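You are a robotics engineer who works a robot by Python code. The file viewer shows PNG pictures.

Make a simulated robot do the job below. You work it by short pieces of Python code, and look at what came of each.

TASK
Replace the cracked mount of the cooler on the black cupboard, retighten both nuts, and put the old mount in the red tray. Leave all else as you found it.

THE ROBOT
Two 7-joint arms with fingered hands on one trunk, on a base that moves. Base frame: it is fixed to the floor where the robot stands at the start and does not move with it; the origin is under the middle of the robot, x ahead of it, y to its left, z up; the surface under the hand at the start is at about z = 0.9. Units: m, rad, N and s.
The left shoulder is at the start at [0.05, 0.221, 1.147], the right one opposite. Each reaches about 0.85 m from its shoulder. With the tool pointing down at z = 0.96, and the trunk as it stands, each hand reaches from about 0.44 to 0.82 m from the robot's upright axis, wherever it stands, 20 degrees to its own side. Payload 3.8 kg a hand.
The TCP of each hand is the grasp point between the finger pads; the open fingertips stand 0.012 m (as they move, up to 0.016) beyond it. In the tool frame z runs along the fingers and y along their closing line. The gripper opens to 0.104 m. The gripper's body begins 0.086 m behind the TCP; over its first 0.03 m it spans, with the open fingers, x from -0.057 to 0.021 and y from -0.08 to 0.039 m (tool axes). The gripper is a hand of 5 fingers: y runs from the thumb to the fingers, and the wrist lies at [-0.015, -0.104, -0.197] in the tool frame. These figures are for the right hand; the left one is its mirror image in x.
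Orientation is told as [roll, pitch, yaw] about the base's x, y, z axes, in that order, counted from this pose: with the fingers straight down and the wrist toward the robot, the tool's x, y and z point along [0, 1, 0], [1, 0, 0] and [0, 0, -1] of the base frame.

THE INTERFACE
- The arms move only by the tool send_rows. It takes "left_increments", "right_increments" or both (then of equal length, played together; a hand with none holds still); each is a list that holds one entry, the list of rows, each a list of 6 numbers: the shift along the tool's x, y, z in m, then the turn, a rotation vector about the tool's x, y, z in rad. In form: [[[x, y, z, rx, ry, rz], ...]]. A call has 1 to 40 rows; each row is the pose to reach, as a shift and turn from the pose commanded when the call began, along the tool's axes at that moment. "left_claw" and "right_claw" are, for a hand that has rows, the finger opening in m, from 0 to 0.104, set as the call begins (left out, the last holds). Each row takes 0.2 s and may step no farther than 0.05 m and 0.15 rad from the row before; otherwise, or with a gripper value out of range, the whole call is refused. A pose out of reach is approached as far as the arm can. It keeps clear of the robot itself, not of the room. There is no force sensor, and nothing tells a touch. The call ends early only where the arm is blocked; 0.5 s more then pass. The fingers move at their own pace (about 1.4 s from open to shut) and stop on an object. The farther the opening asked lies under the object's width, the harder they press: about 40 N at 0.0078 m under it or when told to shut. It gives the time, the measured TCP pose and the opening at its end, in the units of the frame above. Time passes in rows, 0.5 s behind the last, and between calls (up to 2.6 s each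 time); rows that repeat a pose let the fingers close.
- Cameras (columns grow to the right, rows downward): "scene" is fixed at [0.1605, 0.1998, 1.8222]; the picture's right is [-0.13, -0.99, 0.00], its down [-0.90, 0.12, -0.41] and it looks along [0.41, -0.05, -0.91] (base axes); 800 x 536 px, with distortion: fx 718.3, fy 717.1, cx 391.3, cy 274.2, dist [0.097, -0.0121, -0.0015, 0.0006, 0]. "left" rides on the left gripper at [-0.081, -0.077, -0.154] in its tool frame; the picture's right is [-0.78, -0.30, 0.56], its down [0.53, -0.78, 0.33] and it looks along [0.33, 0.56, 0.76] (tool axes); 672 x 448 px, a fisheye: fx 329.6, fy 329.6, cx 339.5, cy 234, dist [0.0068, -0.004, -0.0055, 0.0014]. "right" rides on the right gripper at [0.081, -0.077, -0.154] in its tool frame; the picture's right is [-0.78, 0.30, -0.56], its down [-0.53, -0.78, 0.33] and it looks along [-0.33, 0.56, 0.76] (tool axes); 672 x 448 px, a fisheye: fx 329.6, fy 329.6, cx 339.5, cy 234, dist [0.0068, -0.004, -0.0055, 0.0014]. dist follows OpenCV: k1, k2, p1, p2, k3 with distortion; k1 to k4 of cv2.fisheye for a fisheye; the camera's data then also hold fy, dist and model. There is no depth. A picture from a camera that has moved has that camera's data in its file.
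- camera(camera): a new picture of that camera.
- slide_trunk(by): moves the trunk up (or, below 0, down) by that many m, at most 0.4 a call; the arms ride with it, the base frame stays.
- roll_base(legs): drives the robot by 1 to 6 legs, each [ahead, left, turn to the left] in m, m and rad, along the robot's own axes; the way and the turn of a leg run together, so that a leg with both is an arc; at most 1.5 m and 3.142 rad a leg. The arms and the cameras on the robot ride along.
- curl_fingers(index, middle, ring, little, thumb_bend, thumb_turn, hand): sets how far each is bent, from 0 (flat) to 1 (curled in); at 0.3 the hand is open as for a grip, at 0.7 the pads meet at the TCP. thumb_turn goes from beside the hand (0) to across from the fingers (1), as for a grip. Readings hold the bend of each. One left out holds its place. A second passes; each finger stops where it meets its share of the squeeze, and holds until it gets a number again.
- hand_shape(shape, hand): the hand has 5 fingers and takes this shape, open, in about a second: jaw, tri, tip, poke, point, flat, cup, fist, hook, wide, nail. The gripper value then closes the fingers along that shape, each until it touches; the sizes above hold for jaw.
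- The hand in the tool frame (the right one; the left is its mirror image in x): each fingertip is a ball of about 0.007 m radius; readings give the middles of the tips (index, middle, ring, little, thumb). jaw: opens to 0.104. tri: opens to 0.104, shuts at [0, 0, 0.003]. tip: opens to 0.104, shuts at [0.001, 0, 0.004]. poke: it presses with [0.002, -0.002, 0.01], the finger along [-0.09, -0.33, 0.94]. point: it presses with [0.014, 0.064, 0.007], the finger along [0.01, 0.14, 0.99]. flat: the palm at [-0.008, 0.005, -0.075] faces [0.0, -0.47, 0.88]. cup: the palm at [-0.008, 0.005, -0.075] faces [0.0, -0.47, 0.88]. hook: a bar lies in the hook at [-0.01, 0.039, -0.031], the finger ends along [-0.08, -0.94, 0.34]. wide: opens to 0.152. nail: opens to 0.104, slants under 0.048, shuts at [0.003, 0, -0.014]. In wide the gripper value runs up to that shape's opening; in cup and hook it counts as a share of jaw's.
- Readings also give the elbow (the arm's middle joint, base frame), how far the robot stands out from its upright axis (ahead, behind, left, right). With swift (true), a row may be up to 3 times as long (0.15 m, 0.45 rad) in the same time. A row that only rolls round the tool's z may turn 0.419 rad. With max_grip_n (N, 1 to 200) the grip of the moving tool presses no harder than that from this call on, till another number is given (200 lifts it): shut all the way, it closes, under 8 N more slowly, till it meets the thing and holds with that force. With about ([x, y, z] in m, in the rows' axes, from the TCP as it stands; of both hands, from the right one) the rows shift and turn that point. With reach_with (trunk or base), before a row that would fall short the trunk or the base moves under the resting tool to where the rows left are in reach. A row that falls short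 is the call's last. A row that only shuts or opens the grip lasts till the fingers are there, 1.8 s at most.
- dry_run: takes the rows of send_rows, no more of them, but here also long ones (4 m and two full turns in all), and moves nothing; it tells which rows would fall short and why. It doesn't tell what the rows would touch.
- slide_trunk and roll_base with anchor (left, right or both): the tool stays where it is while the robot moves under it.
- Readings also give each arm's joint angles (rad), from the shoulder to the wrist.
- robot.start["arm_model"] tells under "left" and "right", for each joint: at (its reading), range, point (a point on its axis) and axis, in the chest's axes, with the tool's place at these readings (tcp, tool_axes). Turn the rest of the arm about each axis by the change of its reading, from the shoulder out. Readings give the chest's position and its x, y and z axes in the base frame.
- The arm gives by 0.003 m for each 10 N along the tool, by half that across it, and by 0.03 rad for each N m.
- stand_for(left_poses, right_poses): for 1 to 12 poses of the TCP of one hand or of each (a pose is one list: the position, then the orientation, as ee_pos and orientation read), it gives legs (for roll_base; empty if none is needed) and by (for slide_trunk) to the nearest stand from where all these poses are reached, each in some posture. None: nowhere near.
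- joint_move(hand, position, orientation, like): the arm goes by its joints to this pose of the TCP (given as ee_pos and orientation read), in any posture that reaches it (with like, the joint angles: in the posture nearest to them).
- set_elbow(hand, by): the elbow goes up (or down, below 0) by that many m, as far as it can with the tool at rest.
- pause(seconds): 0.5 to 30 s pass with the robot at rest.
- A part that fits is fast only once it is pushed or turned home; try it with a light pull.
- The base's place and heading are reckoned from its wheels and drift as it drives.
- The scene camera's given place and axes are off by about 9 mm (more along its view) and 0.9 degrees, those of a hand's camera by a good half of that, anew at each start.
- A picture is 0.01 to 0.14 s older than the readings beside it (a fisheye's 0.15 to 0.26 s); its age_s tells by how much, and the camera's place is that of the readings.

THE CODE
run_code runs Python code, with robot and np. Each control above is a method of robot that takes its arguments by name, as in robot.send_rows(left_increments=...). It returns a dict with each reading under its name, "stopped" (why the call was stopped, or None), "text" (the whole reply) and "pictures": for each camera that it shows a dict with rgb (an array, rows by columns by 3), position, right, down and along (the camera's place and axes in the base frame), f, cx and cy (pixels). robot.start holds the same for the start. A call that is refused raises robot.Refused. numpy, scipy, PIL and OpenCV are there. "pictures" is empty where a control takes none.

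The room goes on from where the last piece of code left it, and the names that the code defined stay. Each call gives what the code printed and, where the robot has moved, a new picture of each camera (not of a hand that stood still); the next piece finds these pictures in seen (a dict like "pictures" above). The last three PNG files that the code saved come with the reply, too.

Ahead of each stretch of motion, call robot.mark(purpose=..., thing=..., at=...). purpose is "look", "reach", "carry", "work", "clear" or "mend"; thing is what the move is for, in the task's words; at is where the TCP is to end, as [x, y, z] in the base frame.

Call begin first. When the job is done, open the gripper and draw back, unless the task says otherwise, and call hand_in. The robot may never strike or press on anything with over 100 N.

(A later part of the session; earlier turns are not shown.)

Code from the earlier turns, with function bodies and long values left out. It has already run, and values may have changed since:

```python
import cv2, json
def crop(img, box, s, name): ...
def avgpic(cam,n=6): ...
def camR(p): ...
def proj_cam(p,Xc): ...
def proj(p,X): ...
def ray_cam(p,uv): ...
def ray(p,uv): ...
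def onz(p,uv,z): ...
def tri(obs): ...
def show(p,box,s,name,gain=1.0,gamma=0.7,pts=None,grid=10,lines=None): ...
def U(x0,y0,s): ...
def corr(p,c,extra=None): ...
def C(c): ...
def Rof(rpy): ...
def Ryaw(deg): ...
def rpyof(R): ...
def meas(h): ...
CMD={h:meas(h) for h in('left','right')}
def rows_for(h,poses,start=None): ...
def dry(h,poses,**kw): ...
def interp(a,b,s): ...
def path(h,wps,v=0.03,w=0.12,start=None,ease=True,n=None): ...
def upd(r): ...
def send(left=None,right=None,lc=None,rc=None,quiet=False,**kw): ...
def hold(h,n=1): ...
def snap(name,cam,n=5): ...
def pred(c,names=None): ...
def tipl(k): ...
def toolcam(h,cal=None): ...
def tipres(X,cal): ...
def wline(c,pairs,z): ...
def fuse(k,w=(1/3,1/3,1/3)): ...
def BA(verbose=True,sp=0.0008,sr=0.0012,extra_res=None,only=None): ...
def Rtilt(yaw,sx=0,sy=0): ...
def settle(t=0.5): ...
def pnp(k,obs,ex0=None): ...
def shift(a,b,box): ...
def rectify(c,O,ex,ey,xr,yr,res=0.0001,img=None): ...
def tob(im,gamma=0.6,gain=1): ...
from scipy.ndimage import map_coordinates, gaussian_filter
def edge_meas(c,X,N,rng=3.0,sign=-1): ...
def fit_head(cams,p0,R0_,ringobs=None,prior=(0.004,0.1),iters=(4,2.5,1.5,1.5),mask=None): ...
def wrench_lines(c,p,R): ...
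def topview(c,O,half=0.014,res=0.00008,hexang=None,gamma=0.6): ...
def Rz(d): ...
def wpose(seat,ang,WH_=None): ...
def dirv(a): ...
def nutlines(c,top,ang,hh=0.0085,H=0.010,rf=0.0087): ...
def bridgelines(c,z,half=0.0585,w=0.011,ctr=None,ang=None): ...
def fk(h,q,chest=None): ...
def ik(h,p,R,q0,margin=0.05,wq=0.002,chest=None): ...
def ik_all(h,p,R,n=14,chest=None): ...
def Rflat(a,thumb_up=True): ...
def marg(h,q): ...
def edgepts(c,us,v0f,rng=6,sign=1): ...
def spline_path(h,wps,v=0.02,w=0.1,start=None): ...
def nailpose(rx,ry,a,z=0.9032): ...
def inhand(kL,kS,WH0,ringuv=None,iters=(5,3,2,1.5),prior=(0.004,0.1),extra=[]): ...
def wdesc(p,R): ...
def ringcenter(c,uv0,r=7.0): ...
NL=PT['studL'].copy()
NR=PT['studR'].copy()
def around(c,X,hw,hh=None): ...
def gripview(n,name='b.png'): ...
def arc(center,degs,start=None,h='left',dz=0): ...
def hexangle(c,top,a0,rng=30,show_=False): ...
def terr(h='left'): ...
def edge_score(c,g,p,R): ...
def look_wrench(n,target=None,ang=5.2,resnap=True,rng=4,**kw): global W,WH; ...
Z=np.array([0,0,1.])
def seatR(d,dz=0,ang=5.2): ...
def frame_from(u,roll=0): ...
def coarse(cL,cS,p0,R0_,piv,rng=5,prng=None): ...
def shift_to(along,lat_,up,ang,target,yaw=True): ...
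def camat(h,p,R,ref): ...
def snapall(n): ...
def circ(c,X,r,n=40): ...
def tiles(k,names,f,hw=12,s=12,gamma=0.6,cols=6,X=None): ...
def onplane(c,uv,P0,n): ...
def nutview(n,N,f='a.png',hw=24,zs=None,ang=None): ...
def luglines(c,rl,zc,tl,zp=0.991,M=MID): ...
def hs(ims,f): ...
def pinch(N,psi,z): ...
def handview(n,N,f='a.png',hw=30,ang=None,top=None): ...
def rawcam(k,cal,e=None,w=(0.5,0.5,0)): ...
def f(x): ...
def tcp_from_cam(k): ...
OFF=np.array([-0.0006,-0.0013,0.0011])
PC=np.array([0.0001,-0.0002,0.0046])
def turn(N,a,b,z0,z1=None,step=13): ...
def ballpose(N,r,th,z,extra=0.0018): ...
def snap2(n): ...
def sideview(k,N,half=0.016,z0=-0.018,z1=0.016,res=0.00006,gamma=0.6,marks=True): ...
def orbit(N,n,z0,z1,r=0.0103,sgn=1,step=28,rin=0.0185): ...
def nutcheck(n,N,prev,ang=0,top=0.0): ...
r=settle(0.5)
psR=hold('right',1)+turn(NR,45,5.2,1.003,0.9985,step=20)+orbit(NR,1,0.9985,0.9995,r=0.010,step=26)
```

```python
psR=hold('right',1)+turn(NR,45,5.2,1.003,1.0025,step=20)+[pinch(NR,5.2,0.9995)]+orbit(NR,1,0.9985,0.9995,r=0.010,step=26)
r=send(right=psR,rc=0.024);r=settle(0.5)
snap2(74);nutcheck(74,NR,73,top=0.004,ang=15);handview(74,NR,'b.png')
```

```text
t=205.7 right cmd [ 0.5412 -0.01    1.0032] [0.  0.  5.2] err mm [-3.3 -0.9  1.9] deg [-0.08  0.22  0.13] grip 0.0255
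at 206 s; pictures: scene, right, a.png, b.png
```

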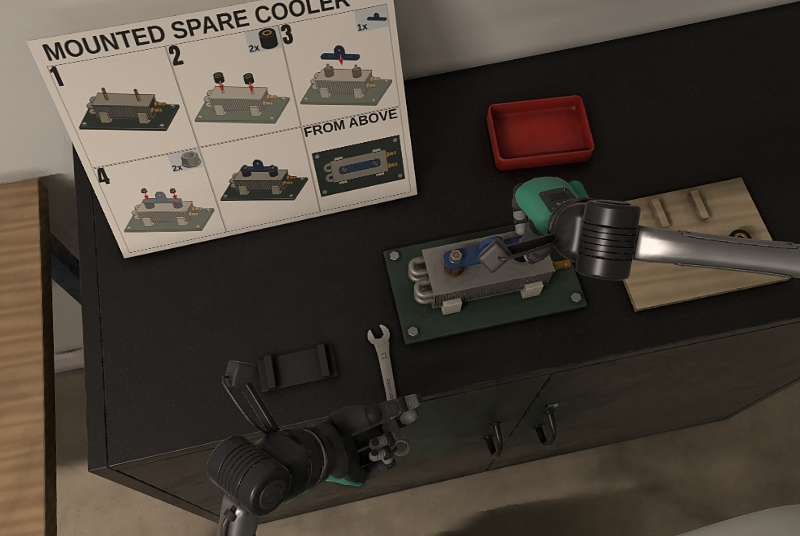

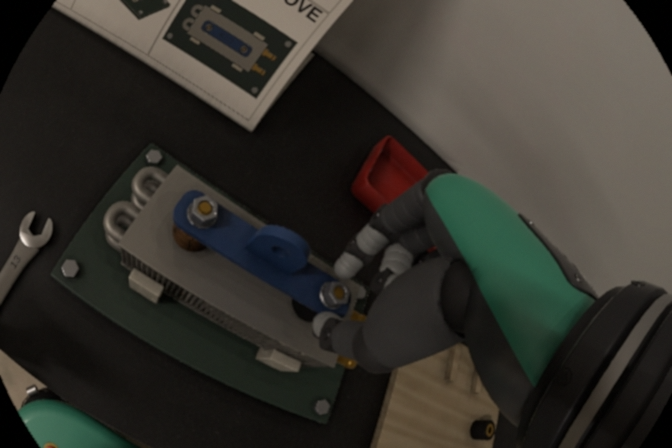

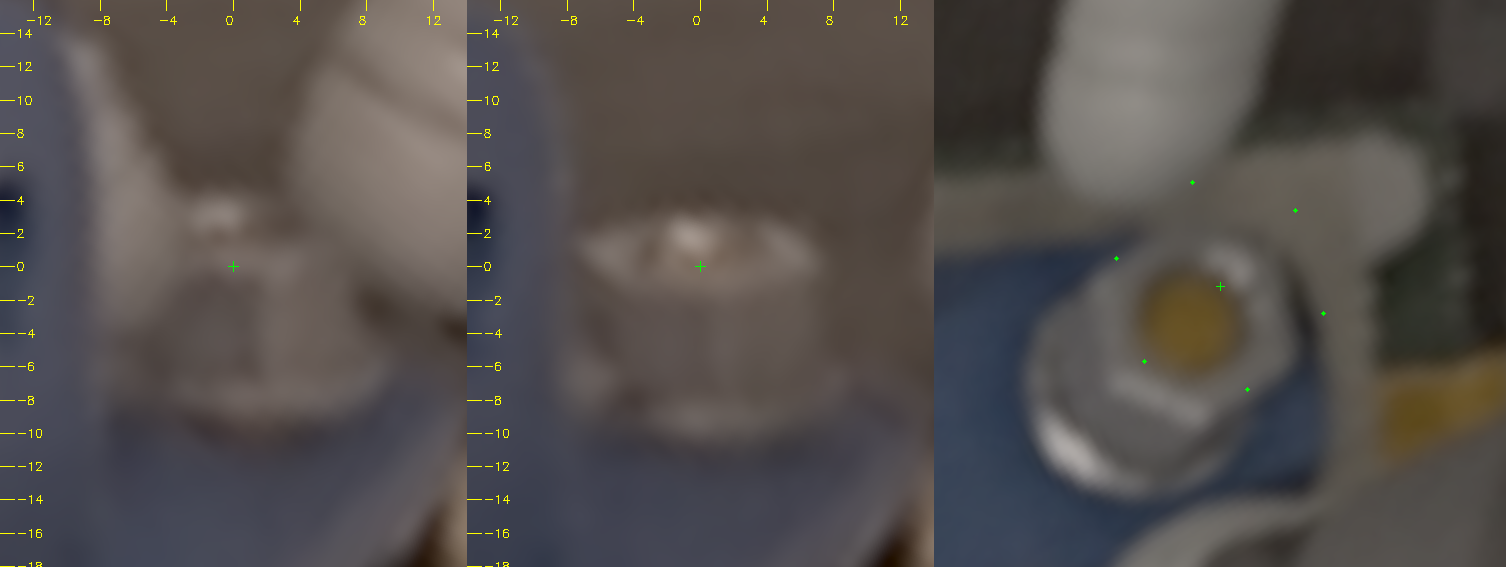

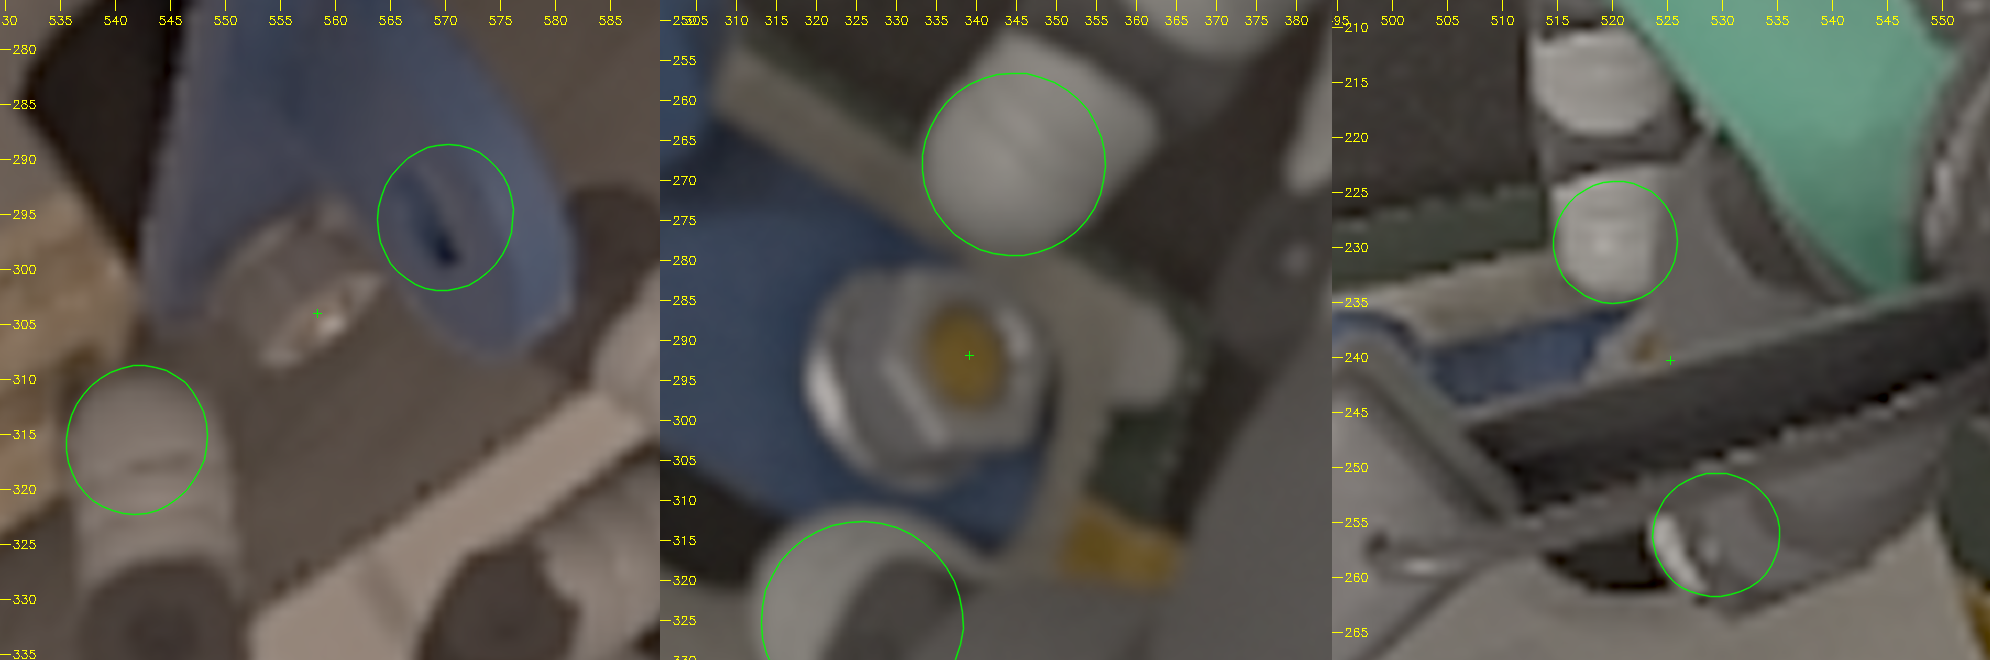

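```python
def studuv(c,N,rad=7):
    "centre of the yellow stud end near its predicted place"
    u,v=proj(c,N)[0];img=c['f32']
    for it in range(4):
        y0,x0=int(round(v))-12,int(round(u))-12;w=img[y0:y0+25,x0:x0+25];yy,xx=np.mgrid[y0:y0+25,x0:x0+25]
        sc=(w[...,0]-w[...,2])/(w.sum(2)+10);m=np.clip((sc-0.10)/0.08,0,1)*(np.hypot(xx-u,yy-v)<rad+2)
        u,v=(m*xx).sum()/m.sum(),(m*yy).sum()/m.sum()
    return np.array([u,v])
rows=[]
for k in('R64','R68','R71','R72','R74'):
    c=C(k);uv=studuv(c,NR);X=onz(c,uv,NR[2]);uvl=studuv(c,NL,8);Xl=onz(c,uvl,NL[2]);print(k,np.round((X-NR)*1e3,2),np.round((Xl-NL)*1e3,2))
    rows.append(topview(c,X,half=0.016,res=0.00008))
hs(rows,'a.png')
hs([sideview(k,NR,half=0.012,z0=-0.02,z1=0.008,res=0.00005) for k in('L71','L72','L73','L74')],'b.png')
```

```text
R64 [-0.11  0.14  0.  ] [-0.39  0.13  0.  ]
R68 [-0.25  0.25  0.  ] [-0.62  0.11  0.  ]
R71 [-0.56  0.29  0.  ] [-0.93  0.14  0.  ]
R72 [ 1.2  -0.26  0.  ] [0.16 0.3  0.  ]
R74 [-0.47  0.34  0.  ] [-1.01  0.38  0.  ]
at 206 s; pictures: a.png, b.png
```

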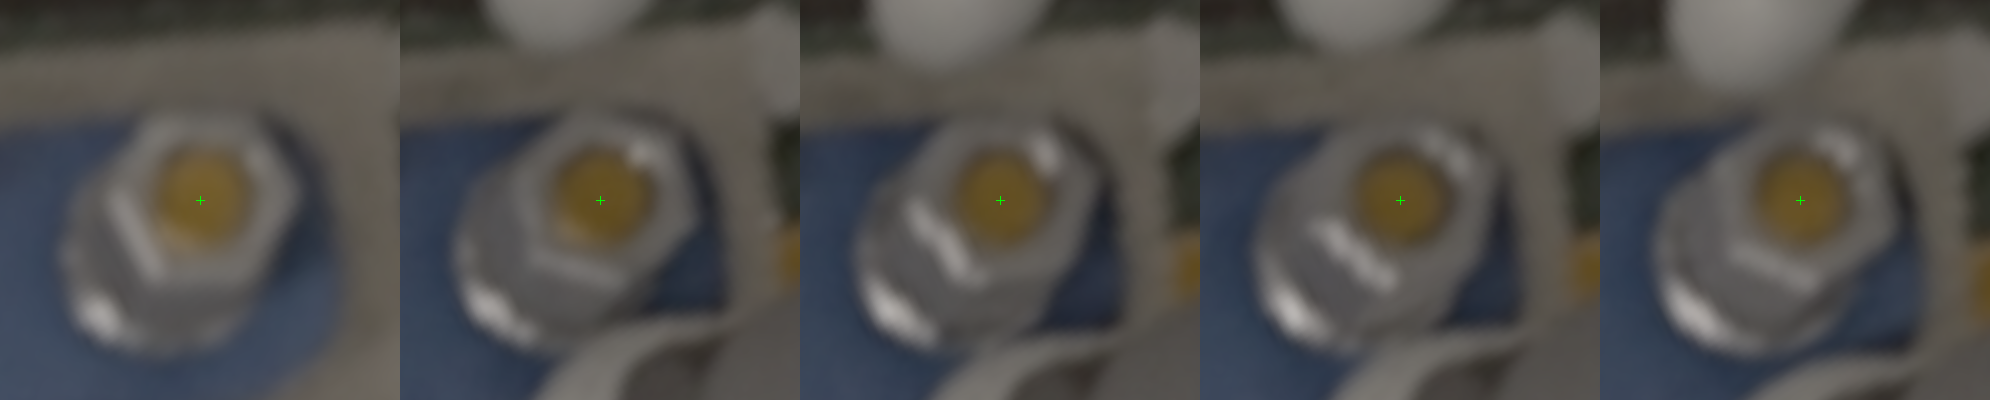

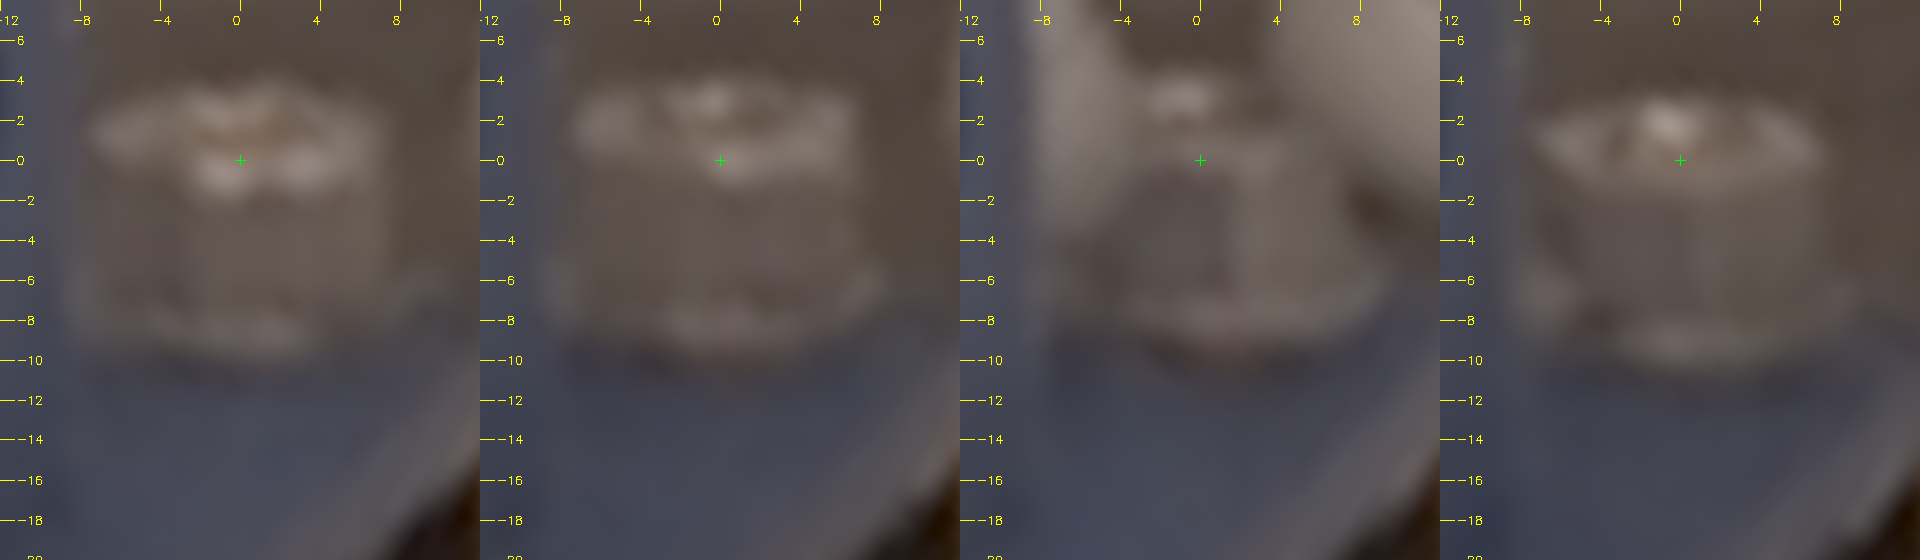

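```python
robot.mark(purpose='work',thing='right nut: unscrew it with the fingers',at=[float(x) for x in pinch(NR,50,1.0)[0]])
psR=[pinch(NR,5.2,0.9988)]+turn(NR,5.2,-58,0.9988,0.9985,step=20)
r=send(right=psR,rc=0.024)
r=send(right=hold('right',1),rc=0.0,max_grip_n=12);print(r['right_fingertips'])
r=send(right=turn(NR,-58,50,0.9985,1.0010,step=14));r=settle(0.5);print(r['right_fingertips'],r['right_grip_width'])
snap2(75);nutcheck(75,NR,74,top=0.002,ang=56)
```

```text
t=208.6 right cmd [ 0.542  -0.0109  1.002 ] [  0.   0. -58.] err mm [-1.5 -1.   0.8] deg [ 0.25 -0.18 -0.1 ] grip 0.0258
t=209.7 right cmd [ 0.542  -0.0109  1.002 ] [  0.   0. -58.] err mm [-1.1 -1.5  2.1] deg [ 0.02 -0.26 -0.1 ] grip 0.0071
[[0.0008, 0.013, 0.0059], [-0.0088, -0.0042, -0.0464], [-0.0246, -0.007, -0.0561], [-0.0373, -0.0088, -0.0624], [-0.0003, -0.0147, 0.0034]]
t=211.9 right cmd [ 0.5422 -0.0106  1.0045] [ 0.  0. 50.] err mm [-0.9 -2.4  0.1] deg [-0.16 -0.01  0.25] grip 0.0066
[[0.0006, 0.0097, 0.0034], [-0.0079, -0.0026, -0.0577], [-0.0252, -0.0056, -0.0647], [-0.036, -0.0053, -0.0712], [0.0003, -0.0104, 0.0038]] 0.0067
at 212 s; pictures: scene, right, a.png
```

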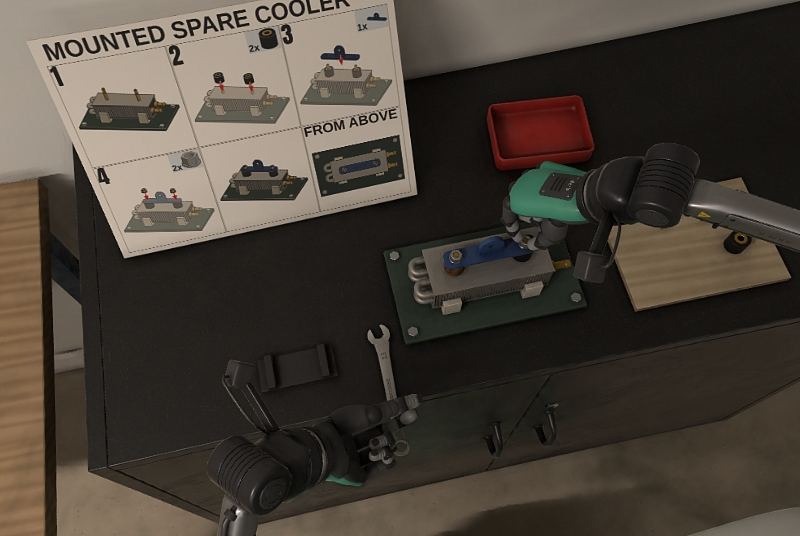

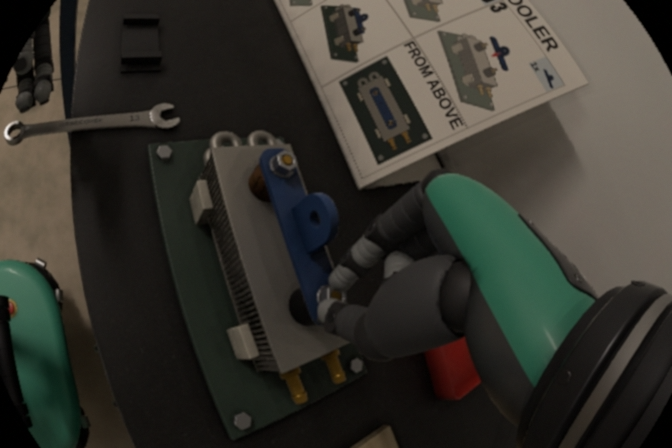

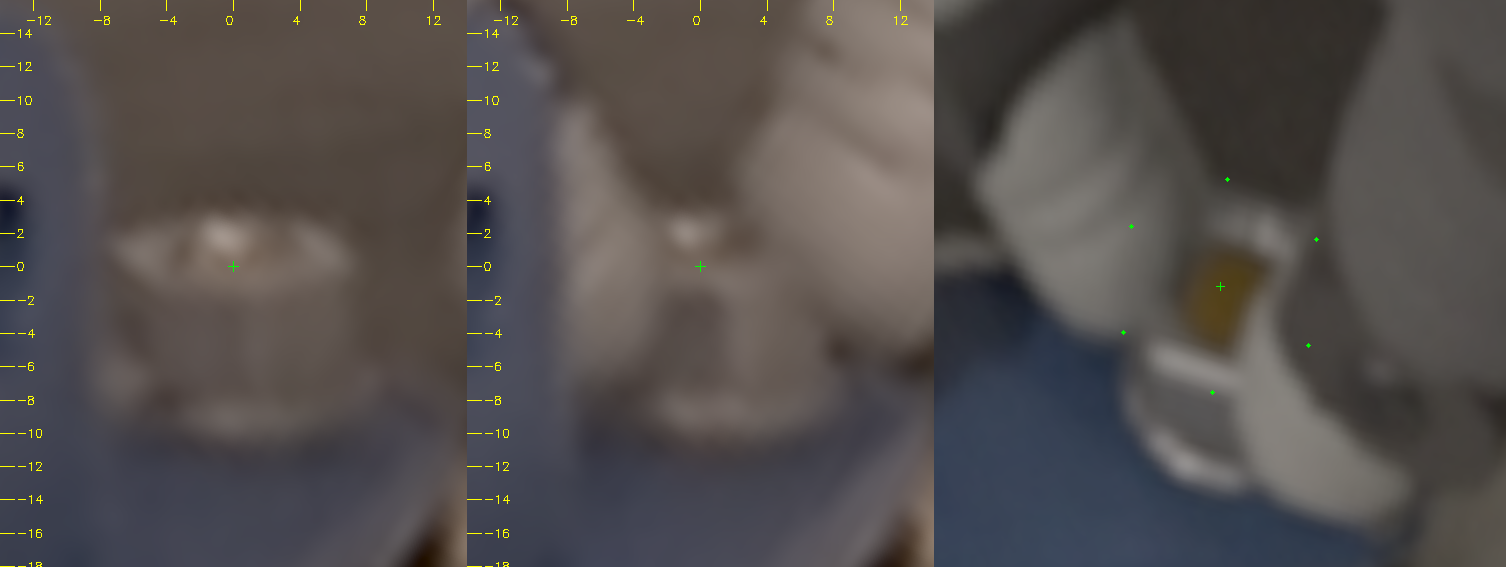

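```python
def stroke(N,a,b,z0,z1,F=12,back=True):
    if back:
        p0=np.degrees(rpyof(CMD['right'][1]))[2];zc=(CMD['right'][0]+OFF+CMD['right'][1]@PC)[2]
        zm=zc+np.clip(z0-zc,-0.0005*abs(a-p0)/20,0.0005*abs(a-p0)/20)
        r=send(right=[pinch(N,p0,zc),pinch(N,p0+np.sign(a-p0)*3,zc+(z0-zm))]+turn(N,p0+np.sign(a-p0)*3,a,zc+(z0-zm),z0,step=20),rc=0.024,quiet=True)
    r=send(right=hold('right',1),rc=0.0,max_grip_n=F,quiet=True)
    return send(right=turn(N,a,b,z0,z1,step=15))
r=stroke(NR,-58,50,0.9987,1.0012);r=settle(0.5);print(r['right_fingertips'],r['right_grip_width'])
snap2(76);nutcheck(76,NR,75,top=0.002,ang=17)
```

```text
t=219.1 right cmd [ 0.5422 -0.0106  1.0047] [ 0.  0. 50.] err mm [-0.5 -0.9  0.6] deg [ 0.17 -0.07  0.36] grip 0.0091
[[0.0009, 0.0109, 0.0037], [-0.0091, -0.0022, -0.058], [-0.026, -0.0044, -0.0649], [-0.0358, -0.005, -0.0705], [0.0019, -0.0118, 0.0031]] 0.0091
at 220 s; pictures: scene, a.png
```

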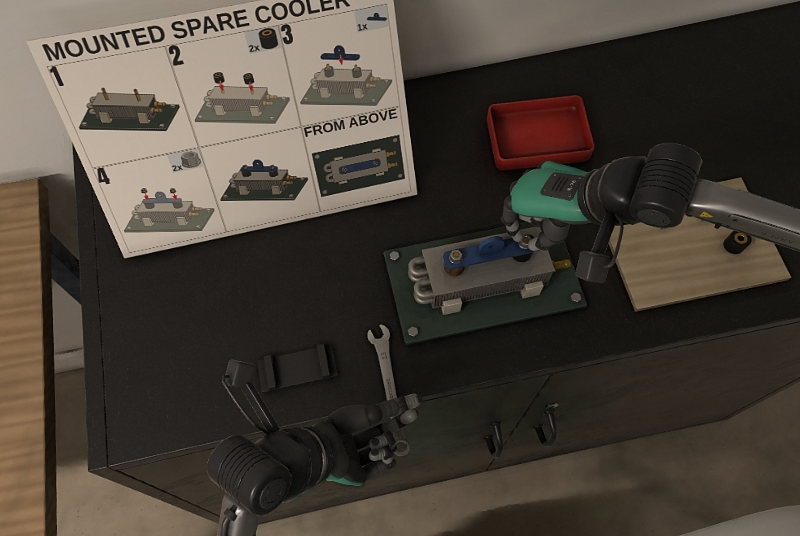

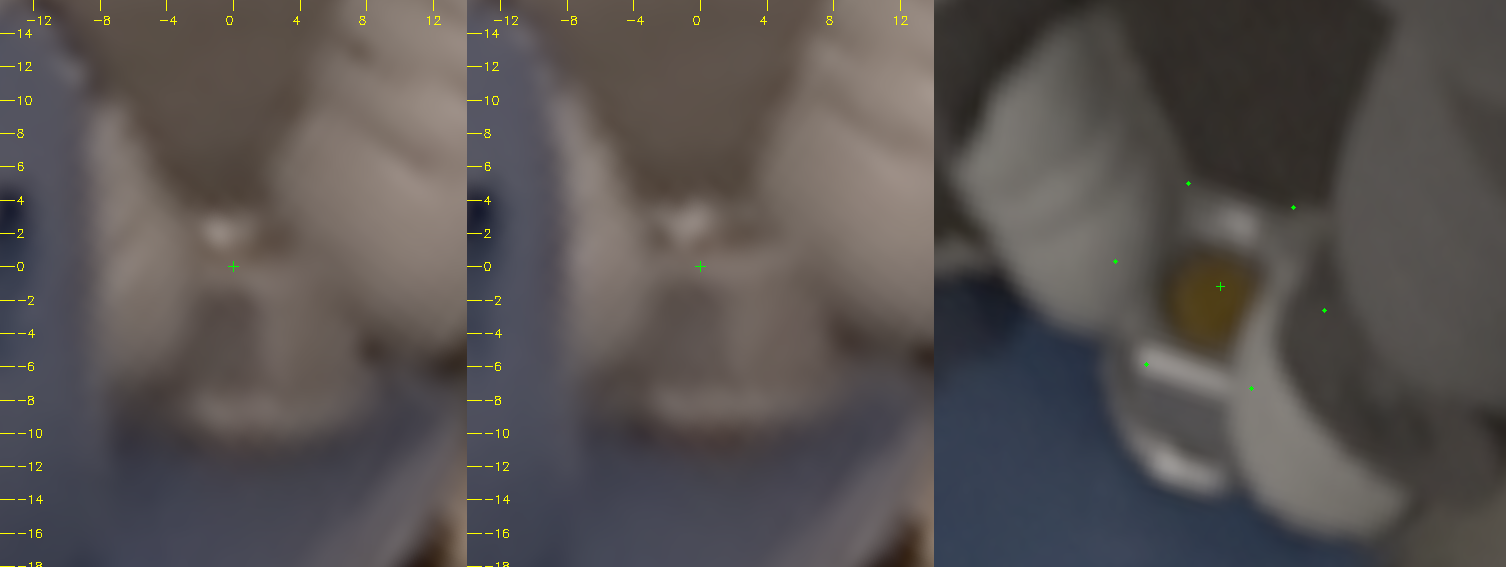

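```python
r=stroke(NR,-58,50,0.9989,1.0018);r=settle(0.5);print(r['right_fingertips'],r['right_grip_width'])
snap2(77);nutcheck(77,NR,76,top=0.002,ang=17)
```

```text
t=226.2 right cmd [ 0.5422 -0.0106  1.0053] [ 0.  0. 50.] err mm [-0.4  0.4  0.1] deg [0.15 0.09 0.02] grip 0.0078
[[0.0007, 0.0104, 0.0038], [-0.0079, -0.0019, -0.0578], [-0.0254, -0.0046, -0.0664], [-0.0374, -0.0045, -0.0717], [0.0016, -0.012, 0.0025]] 0.0077
at 227 s; pictures: scene, a.png
```

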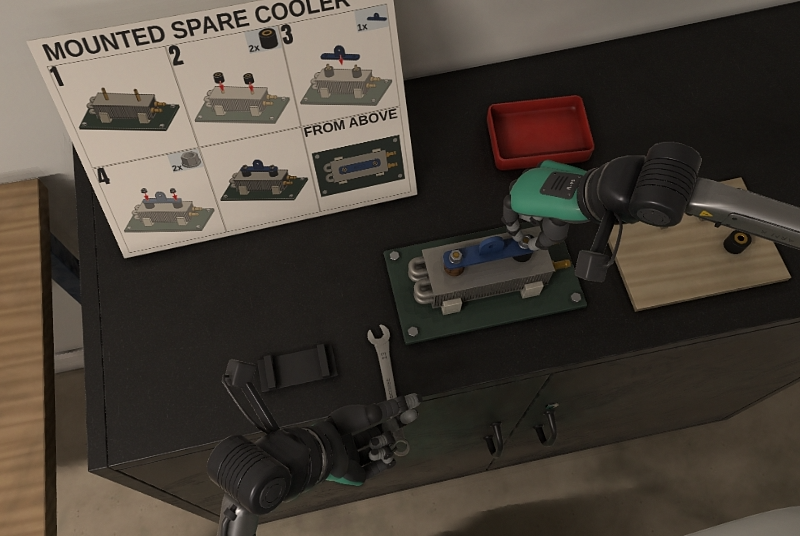

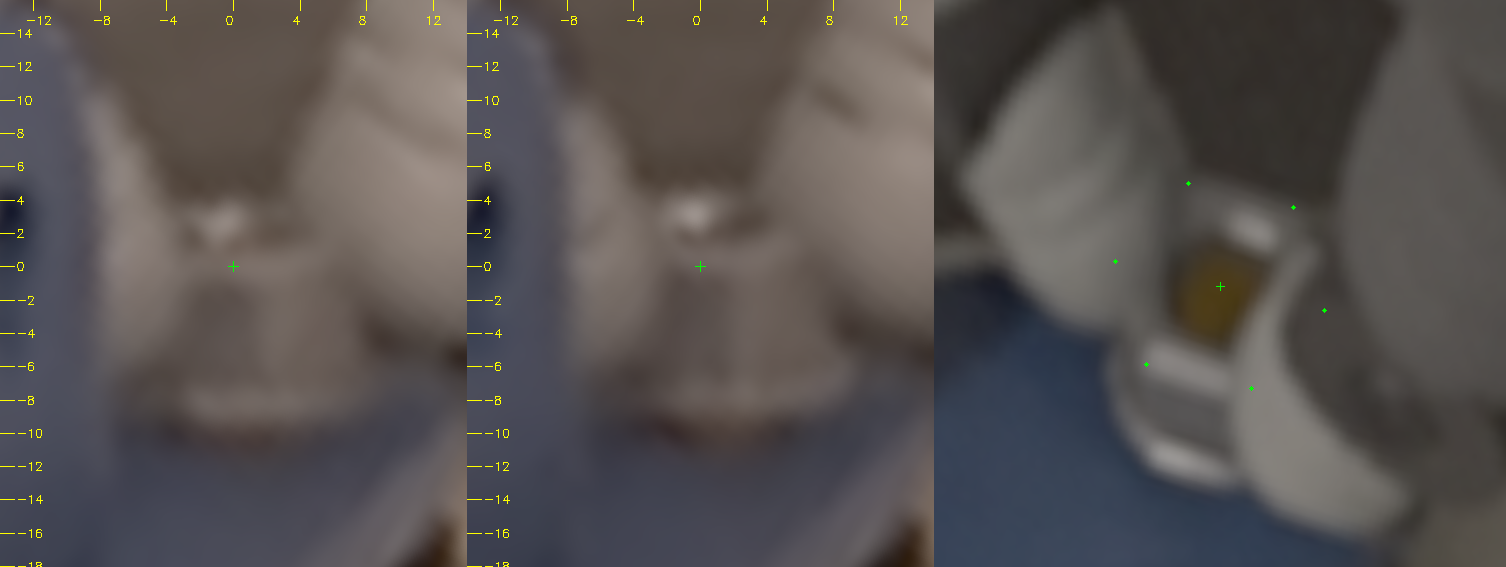

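```python
r=stroke(NR,-58,50,0.9992,1.0024);r=settle(0.5);print(r['right_fingertips'],r['right_grip_width'])
snap2(78);nutcheck(78,NR,77,top=0.002,ang=17)
```

```text
t=233.6 right cmd [ 0.5422 -0.0106  1.0059] [ 0.  0. 50.] err mm [ 0.8 -1.7 -0.5] deg [ 0.15  0.09 -0.15] grip 0.0111
[[0.0018, 0.0112, 0.0036], [-0.0086, -0.0018, -0.0592], [-0.0249, -0.0052, -0.0658], [-0.0376, -0.005, -0.071], [0.0016, -0.0121, 0.002]] 0.0111
at 234 s; pictures: scene, right, a.png
```

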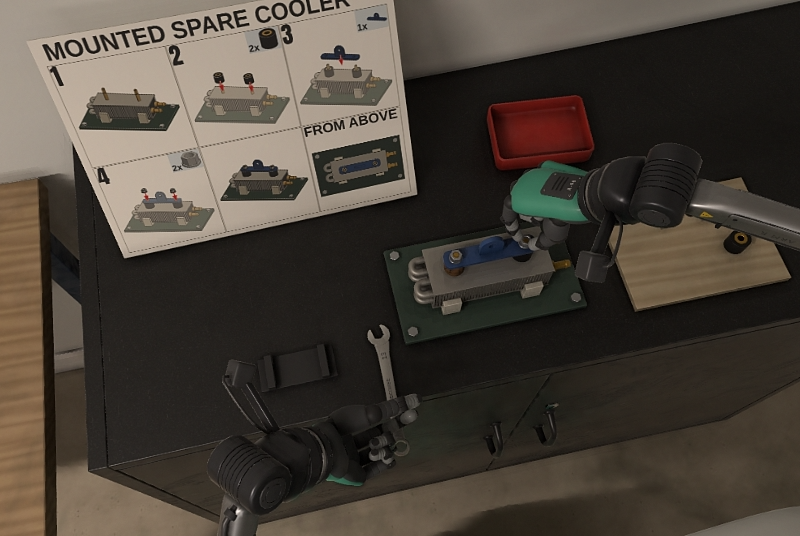

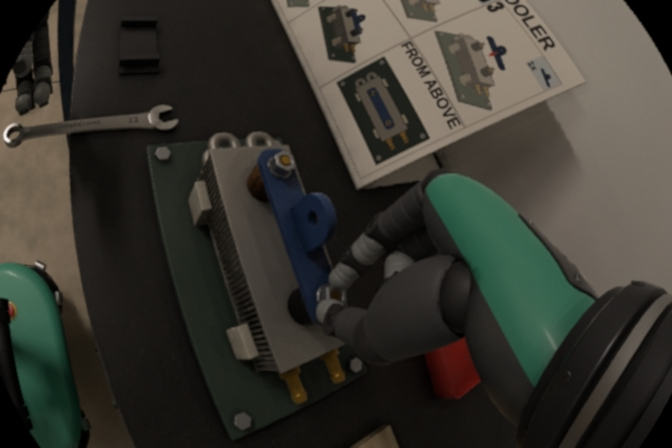

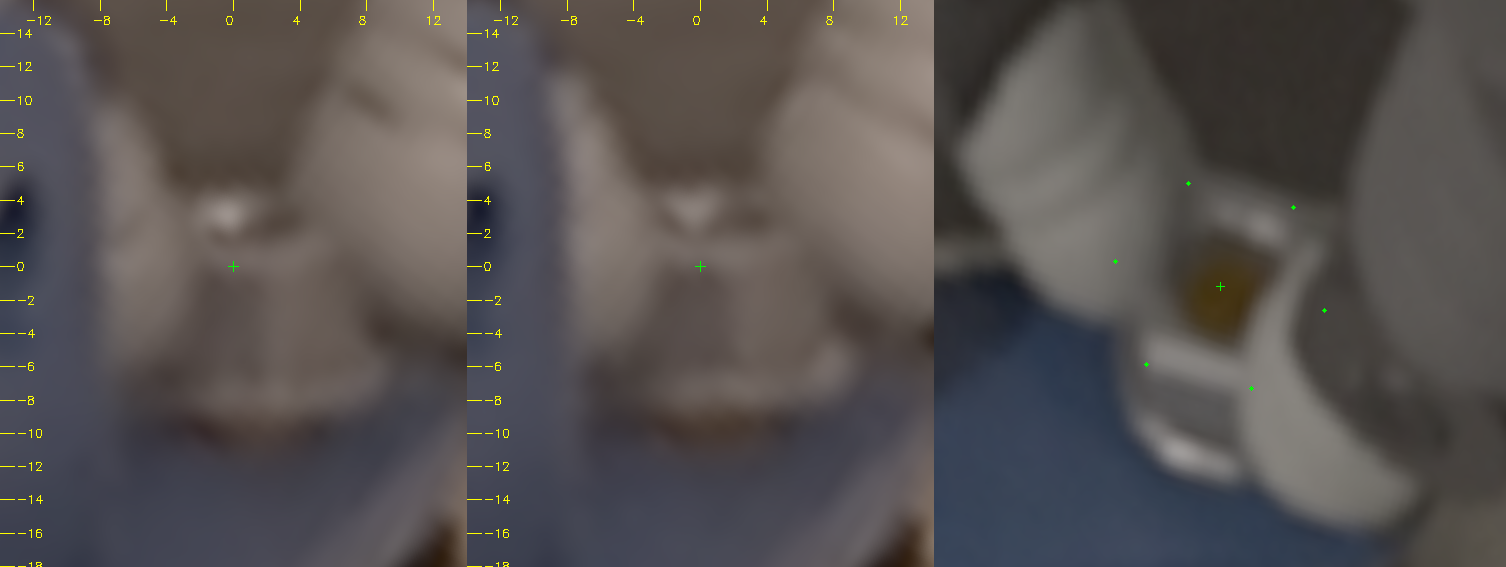

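```python
def profile(k,N,u0=-0.002,u1=0.004,z0=-0.016,z1=0.02,res=0.00005):
    c=C(k);v=N-c['position'];v[2]=0;v/=np.linalg.norm(v);e=np.array([v[1],-v[0],0])
    us=np.arange(u0,u1,0.0003);zs=np.arange(z0,z1,res)
    uv=proj(c,(N+us[None,:,None]*e+zs[:,None,None]*Z).reshape(-1,3)).reshape(len(zs),len(us),2).astype(np.float32)
    im=cv2.remap(c['f32'].astype(np.float32),uv[...,0],uv[...,1],cv2.INTER_CUBIC).mean(1)
    return zs,im
def flange(k,N,guess,lo=-0.0012,hi=0.0045):
    "height of the flange's lower edge (steepest dark-to-bright step going up)"
    zs,im=profile(k,N);g=np.gradient(gaussian_filter(im[:,1],4))
    m=(zs>guess+lo)&(zs<guess+hi);i=np.argmax(np.where(m,g,-9));return zs[i]
for k,g in(('L71',-0.0105),('L72',-0.0105),('L73',-0.0105),('L74',-0.0108),('L75',-0.0105),('L76',-0.01),('L77',-0.0095),('L78',-0.009)):
    print(k,round(flange(k,NR,g,hi=0.003)*1e3,2))
print('L',flange('L71',NL,-0.012,hi=0.003))
def fstroke(N,a,b,z0,z1,F=12,op=0.023):
    p0=np.degrees(rpyof(CMD['right'][1]))[2];zc=(CMD['right'][0]+OFF+CMD['right'][1]@PC)[2];s=np.sign(a-p0)
    zm=z0+np.clip(zc-z0,-0.002,0.002)
    r=send(right=[pinch(N,p0+s*2,zm)]+turn(N,p0+s*2,a,zm,z0,step=23),rc=op,quiet=True)
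    return send(right=hold('right',2)+turn(N,a,b,z0,z1,step=18),rc=0.0,max_grip_n=F,quiet=True)
h=flange('L78',NR,-0.009,hi=0.003);n=78;FB=-0.0108
for i in range(3):
    z0=0.9972+(h-FB)
    r=fstroke(NR,-60,50,z0,z0+0.003);n+=1;snap2(n)
    h2=flange(f'L{n}',NR,h);print(n,r['t'],'rise %.2f step %.2f'%((h2-FB)*1e3,(h2-h)*1e3),r['right_grip_width'],np.round((meas('right')[0]-CMD['right'][0])*1e3,1))
    d=h2-h;h=h2
    if d>0.0008 or d<0.0002: break
nutcheck(n,NR,78,top=0.003,ang=17)
```

```text
L71 -9.6
L72 -9.2
L73 -8.75
L74 -10.0
L75 -9.7
L76 -9.2
L77 -8.85
L78 -8.45
L -0.011299999999999866
79 239.3 rise 2.35 step 0.00 0.0087 [-0.7 -1.6 -0.2]
at 239 s; pictures: scene, a.png
```

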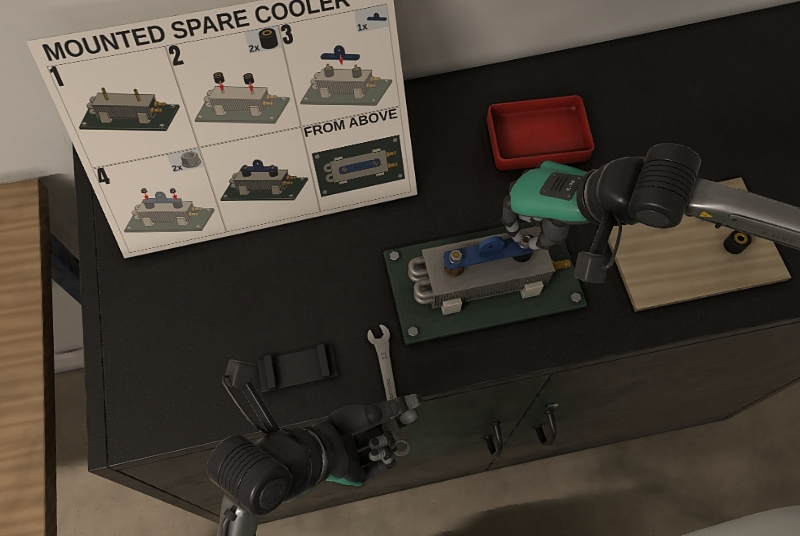

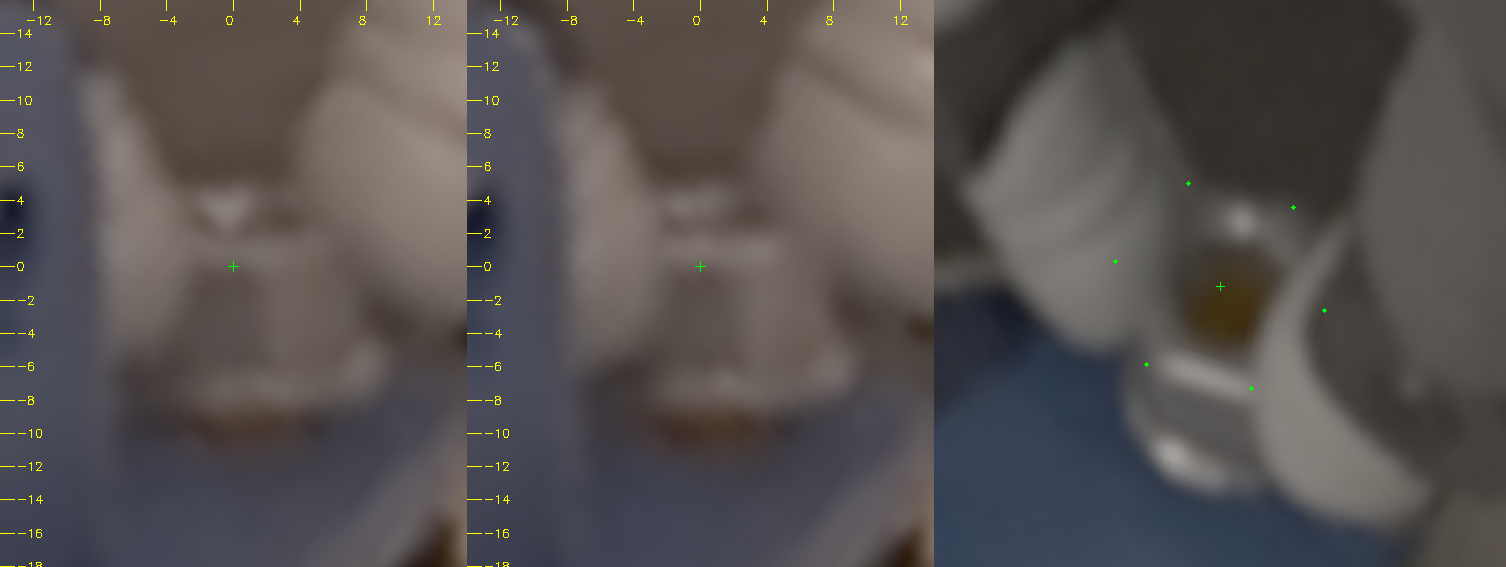

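```python
def fstroke(N,a,b,z0,z1,F=12,op=0.023):
    p0=np.degrees(rpyof(CMD['right'][1]))[2];zc=(CMD['right'][0]+OFF+CMD['right'][1]@PC)[2];s=np.sign(a-p0)
    zm=z0+np.clip(zc-z0,-0.001,0.001)
    r=send(right=hold('right',1)+[pinch(N,p0+s*7,zm)]+turn(N,p0+s*7,a,zm,z0,step=23),rc=op,quiet=True)
    return send(right=hold('right',1)+turn(N,a,b,z0,z1,step=17),rc=0.0,max_grip_n=F,quiet=True)
def unscrew(N,FB,h,n,a,b,cnt,pull=0.003):
    for i in range(cnt):
        z0=0.9972+(h-FB)
        r=fstroke(N,a,b,z0,z0+pull);n+=1;snap2(n)
        h2=flange(f'L{n}',N,h);print(n,r['t'],'rise %.2f step %.2f'%((h2-FB)*1e3,(h2-h)*1e3),r['right_grip_width'],np.round((meas('right')[0]-CMD['right'][0])*1e3,1))
        d=h2-h;h=h2
        if d>0.00085 or d<0.00015: break
    return h,n
n0=n;h,n=unscrew(NR,FB,h,n,-60,50,3)
nutcheck(n,NR,n0,top=0.003,ang=17)
```

```text
80 245.3 rise 3.10 step 0.75 0.0083 [-0.7 -1.5  2.2]
81 251.2 rise 3.60 step 0.50 0.0112 [-0.8 -2.2  0.5]
82 257.2 rise 3.90 step 0.30 0.0113 [-1.3 -2.9  0.4]
at 257 s; pictures: scene, a.png
```

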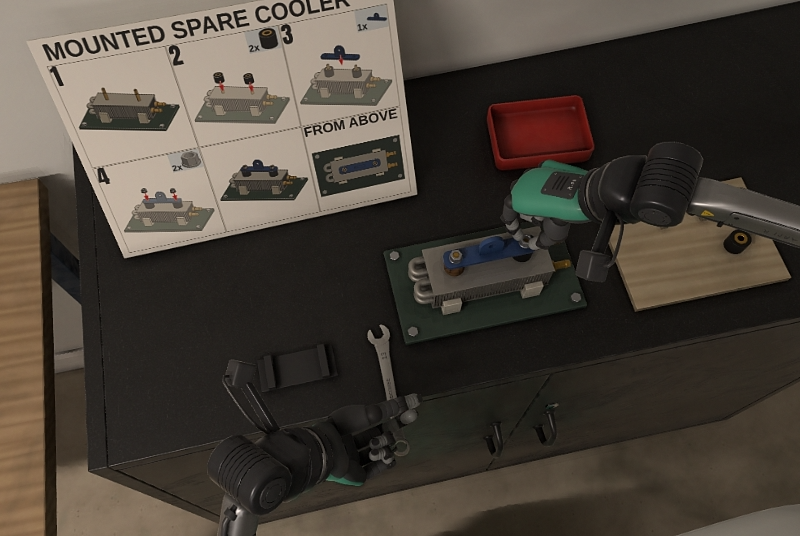

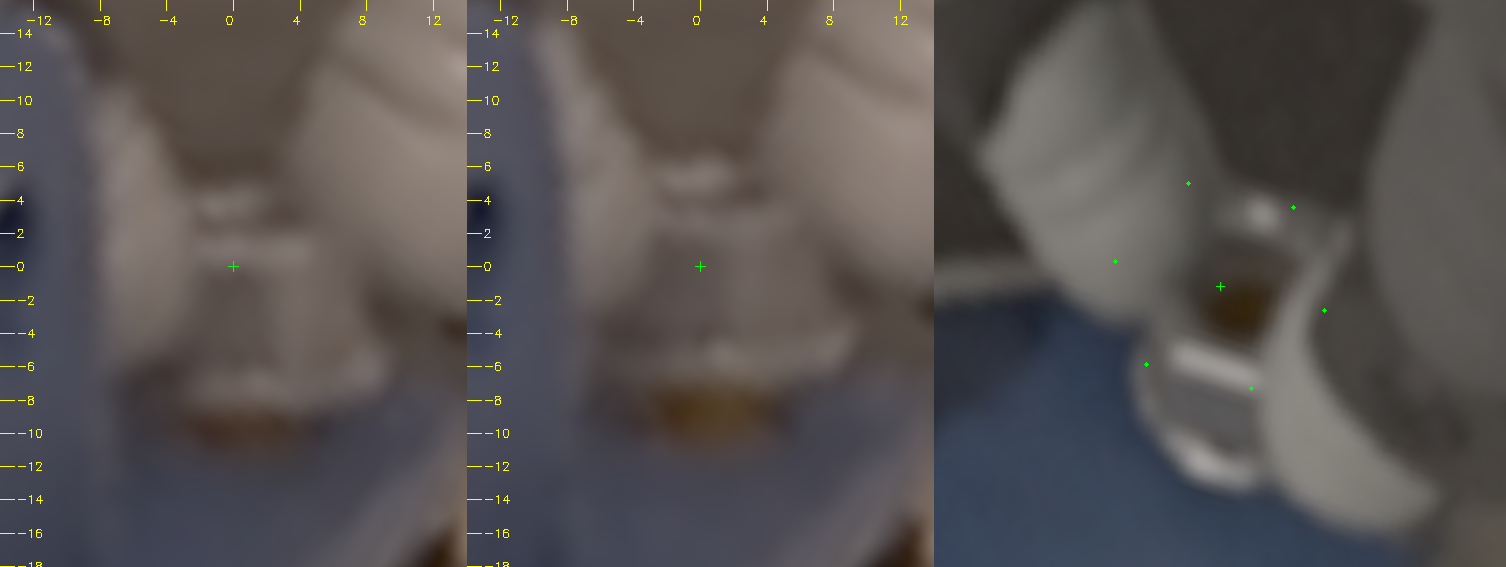

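```python
n0=n;h,n=unscrew(NR,FB,h,n,-60,50,6,pull=0.0026)
nutcheck(n,NR,n0,top=0.006,ang=17)
```

```text
83 263.1 rise 6.40 step 2.50 0.0102 [-1.3 -0.1  2. ]
at 263 s; pictures: scene, a.png
```

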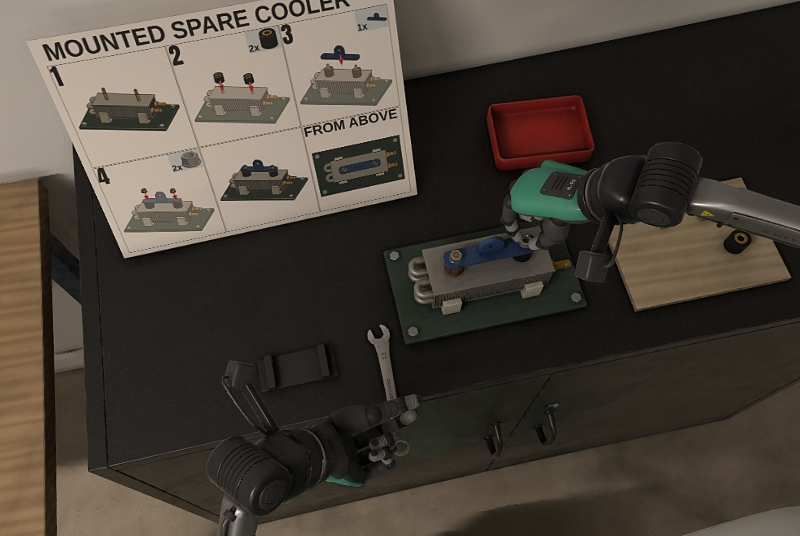

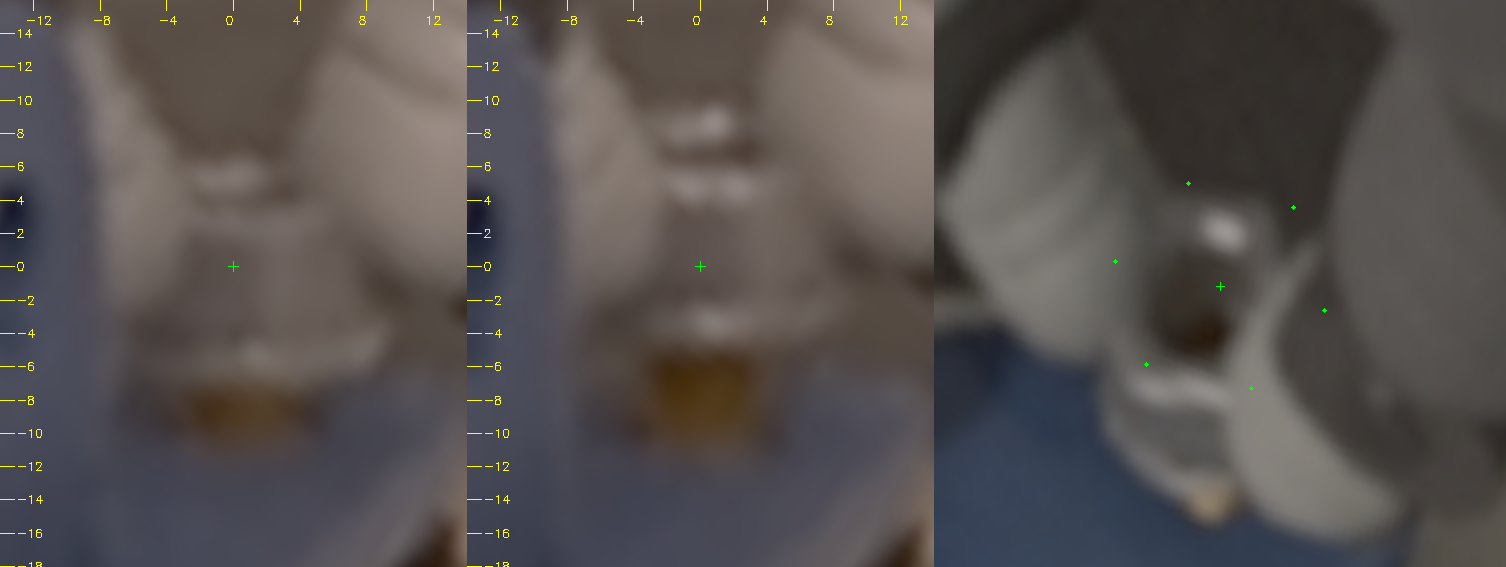

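```python
show(C('S65'),(630,175,770,270),10,'a.png',gamma=0.7,grid=10)
show(C('L63'),(440,205,540,320),10,'b.png',gamma=0.7,grid=10)
show(C('R63'),(290,265,400,350),10,'c.png',gamma=0.7,grid=10)
```

```text
at 263 s; pictures: a.png, b.png, c.png
```

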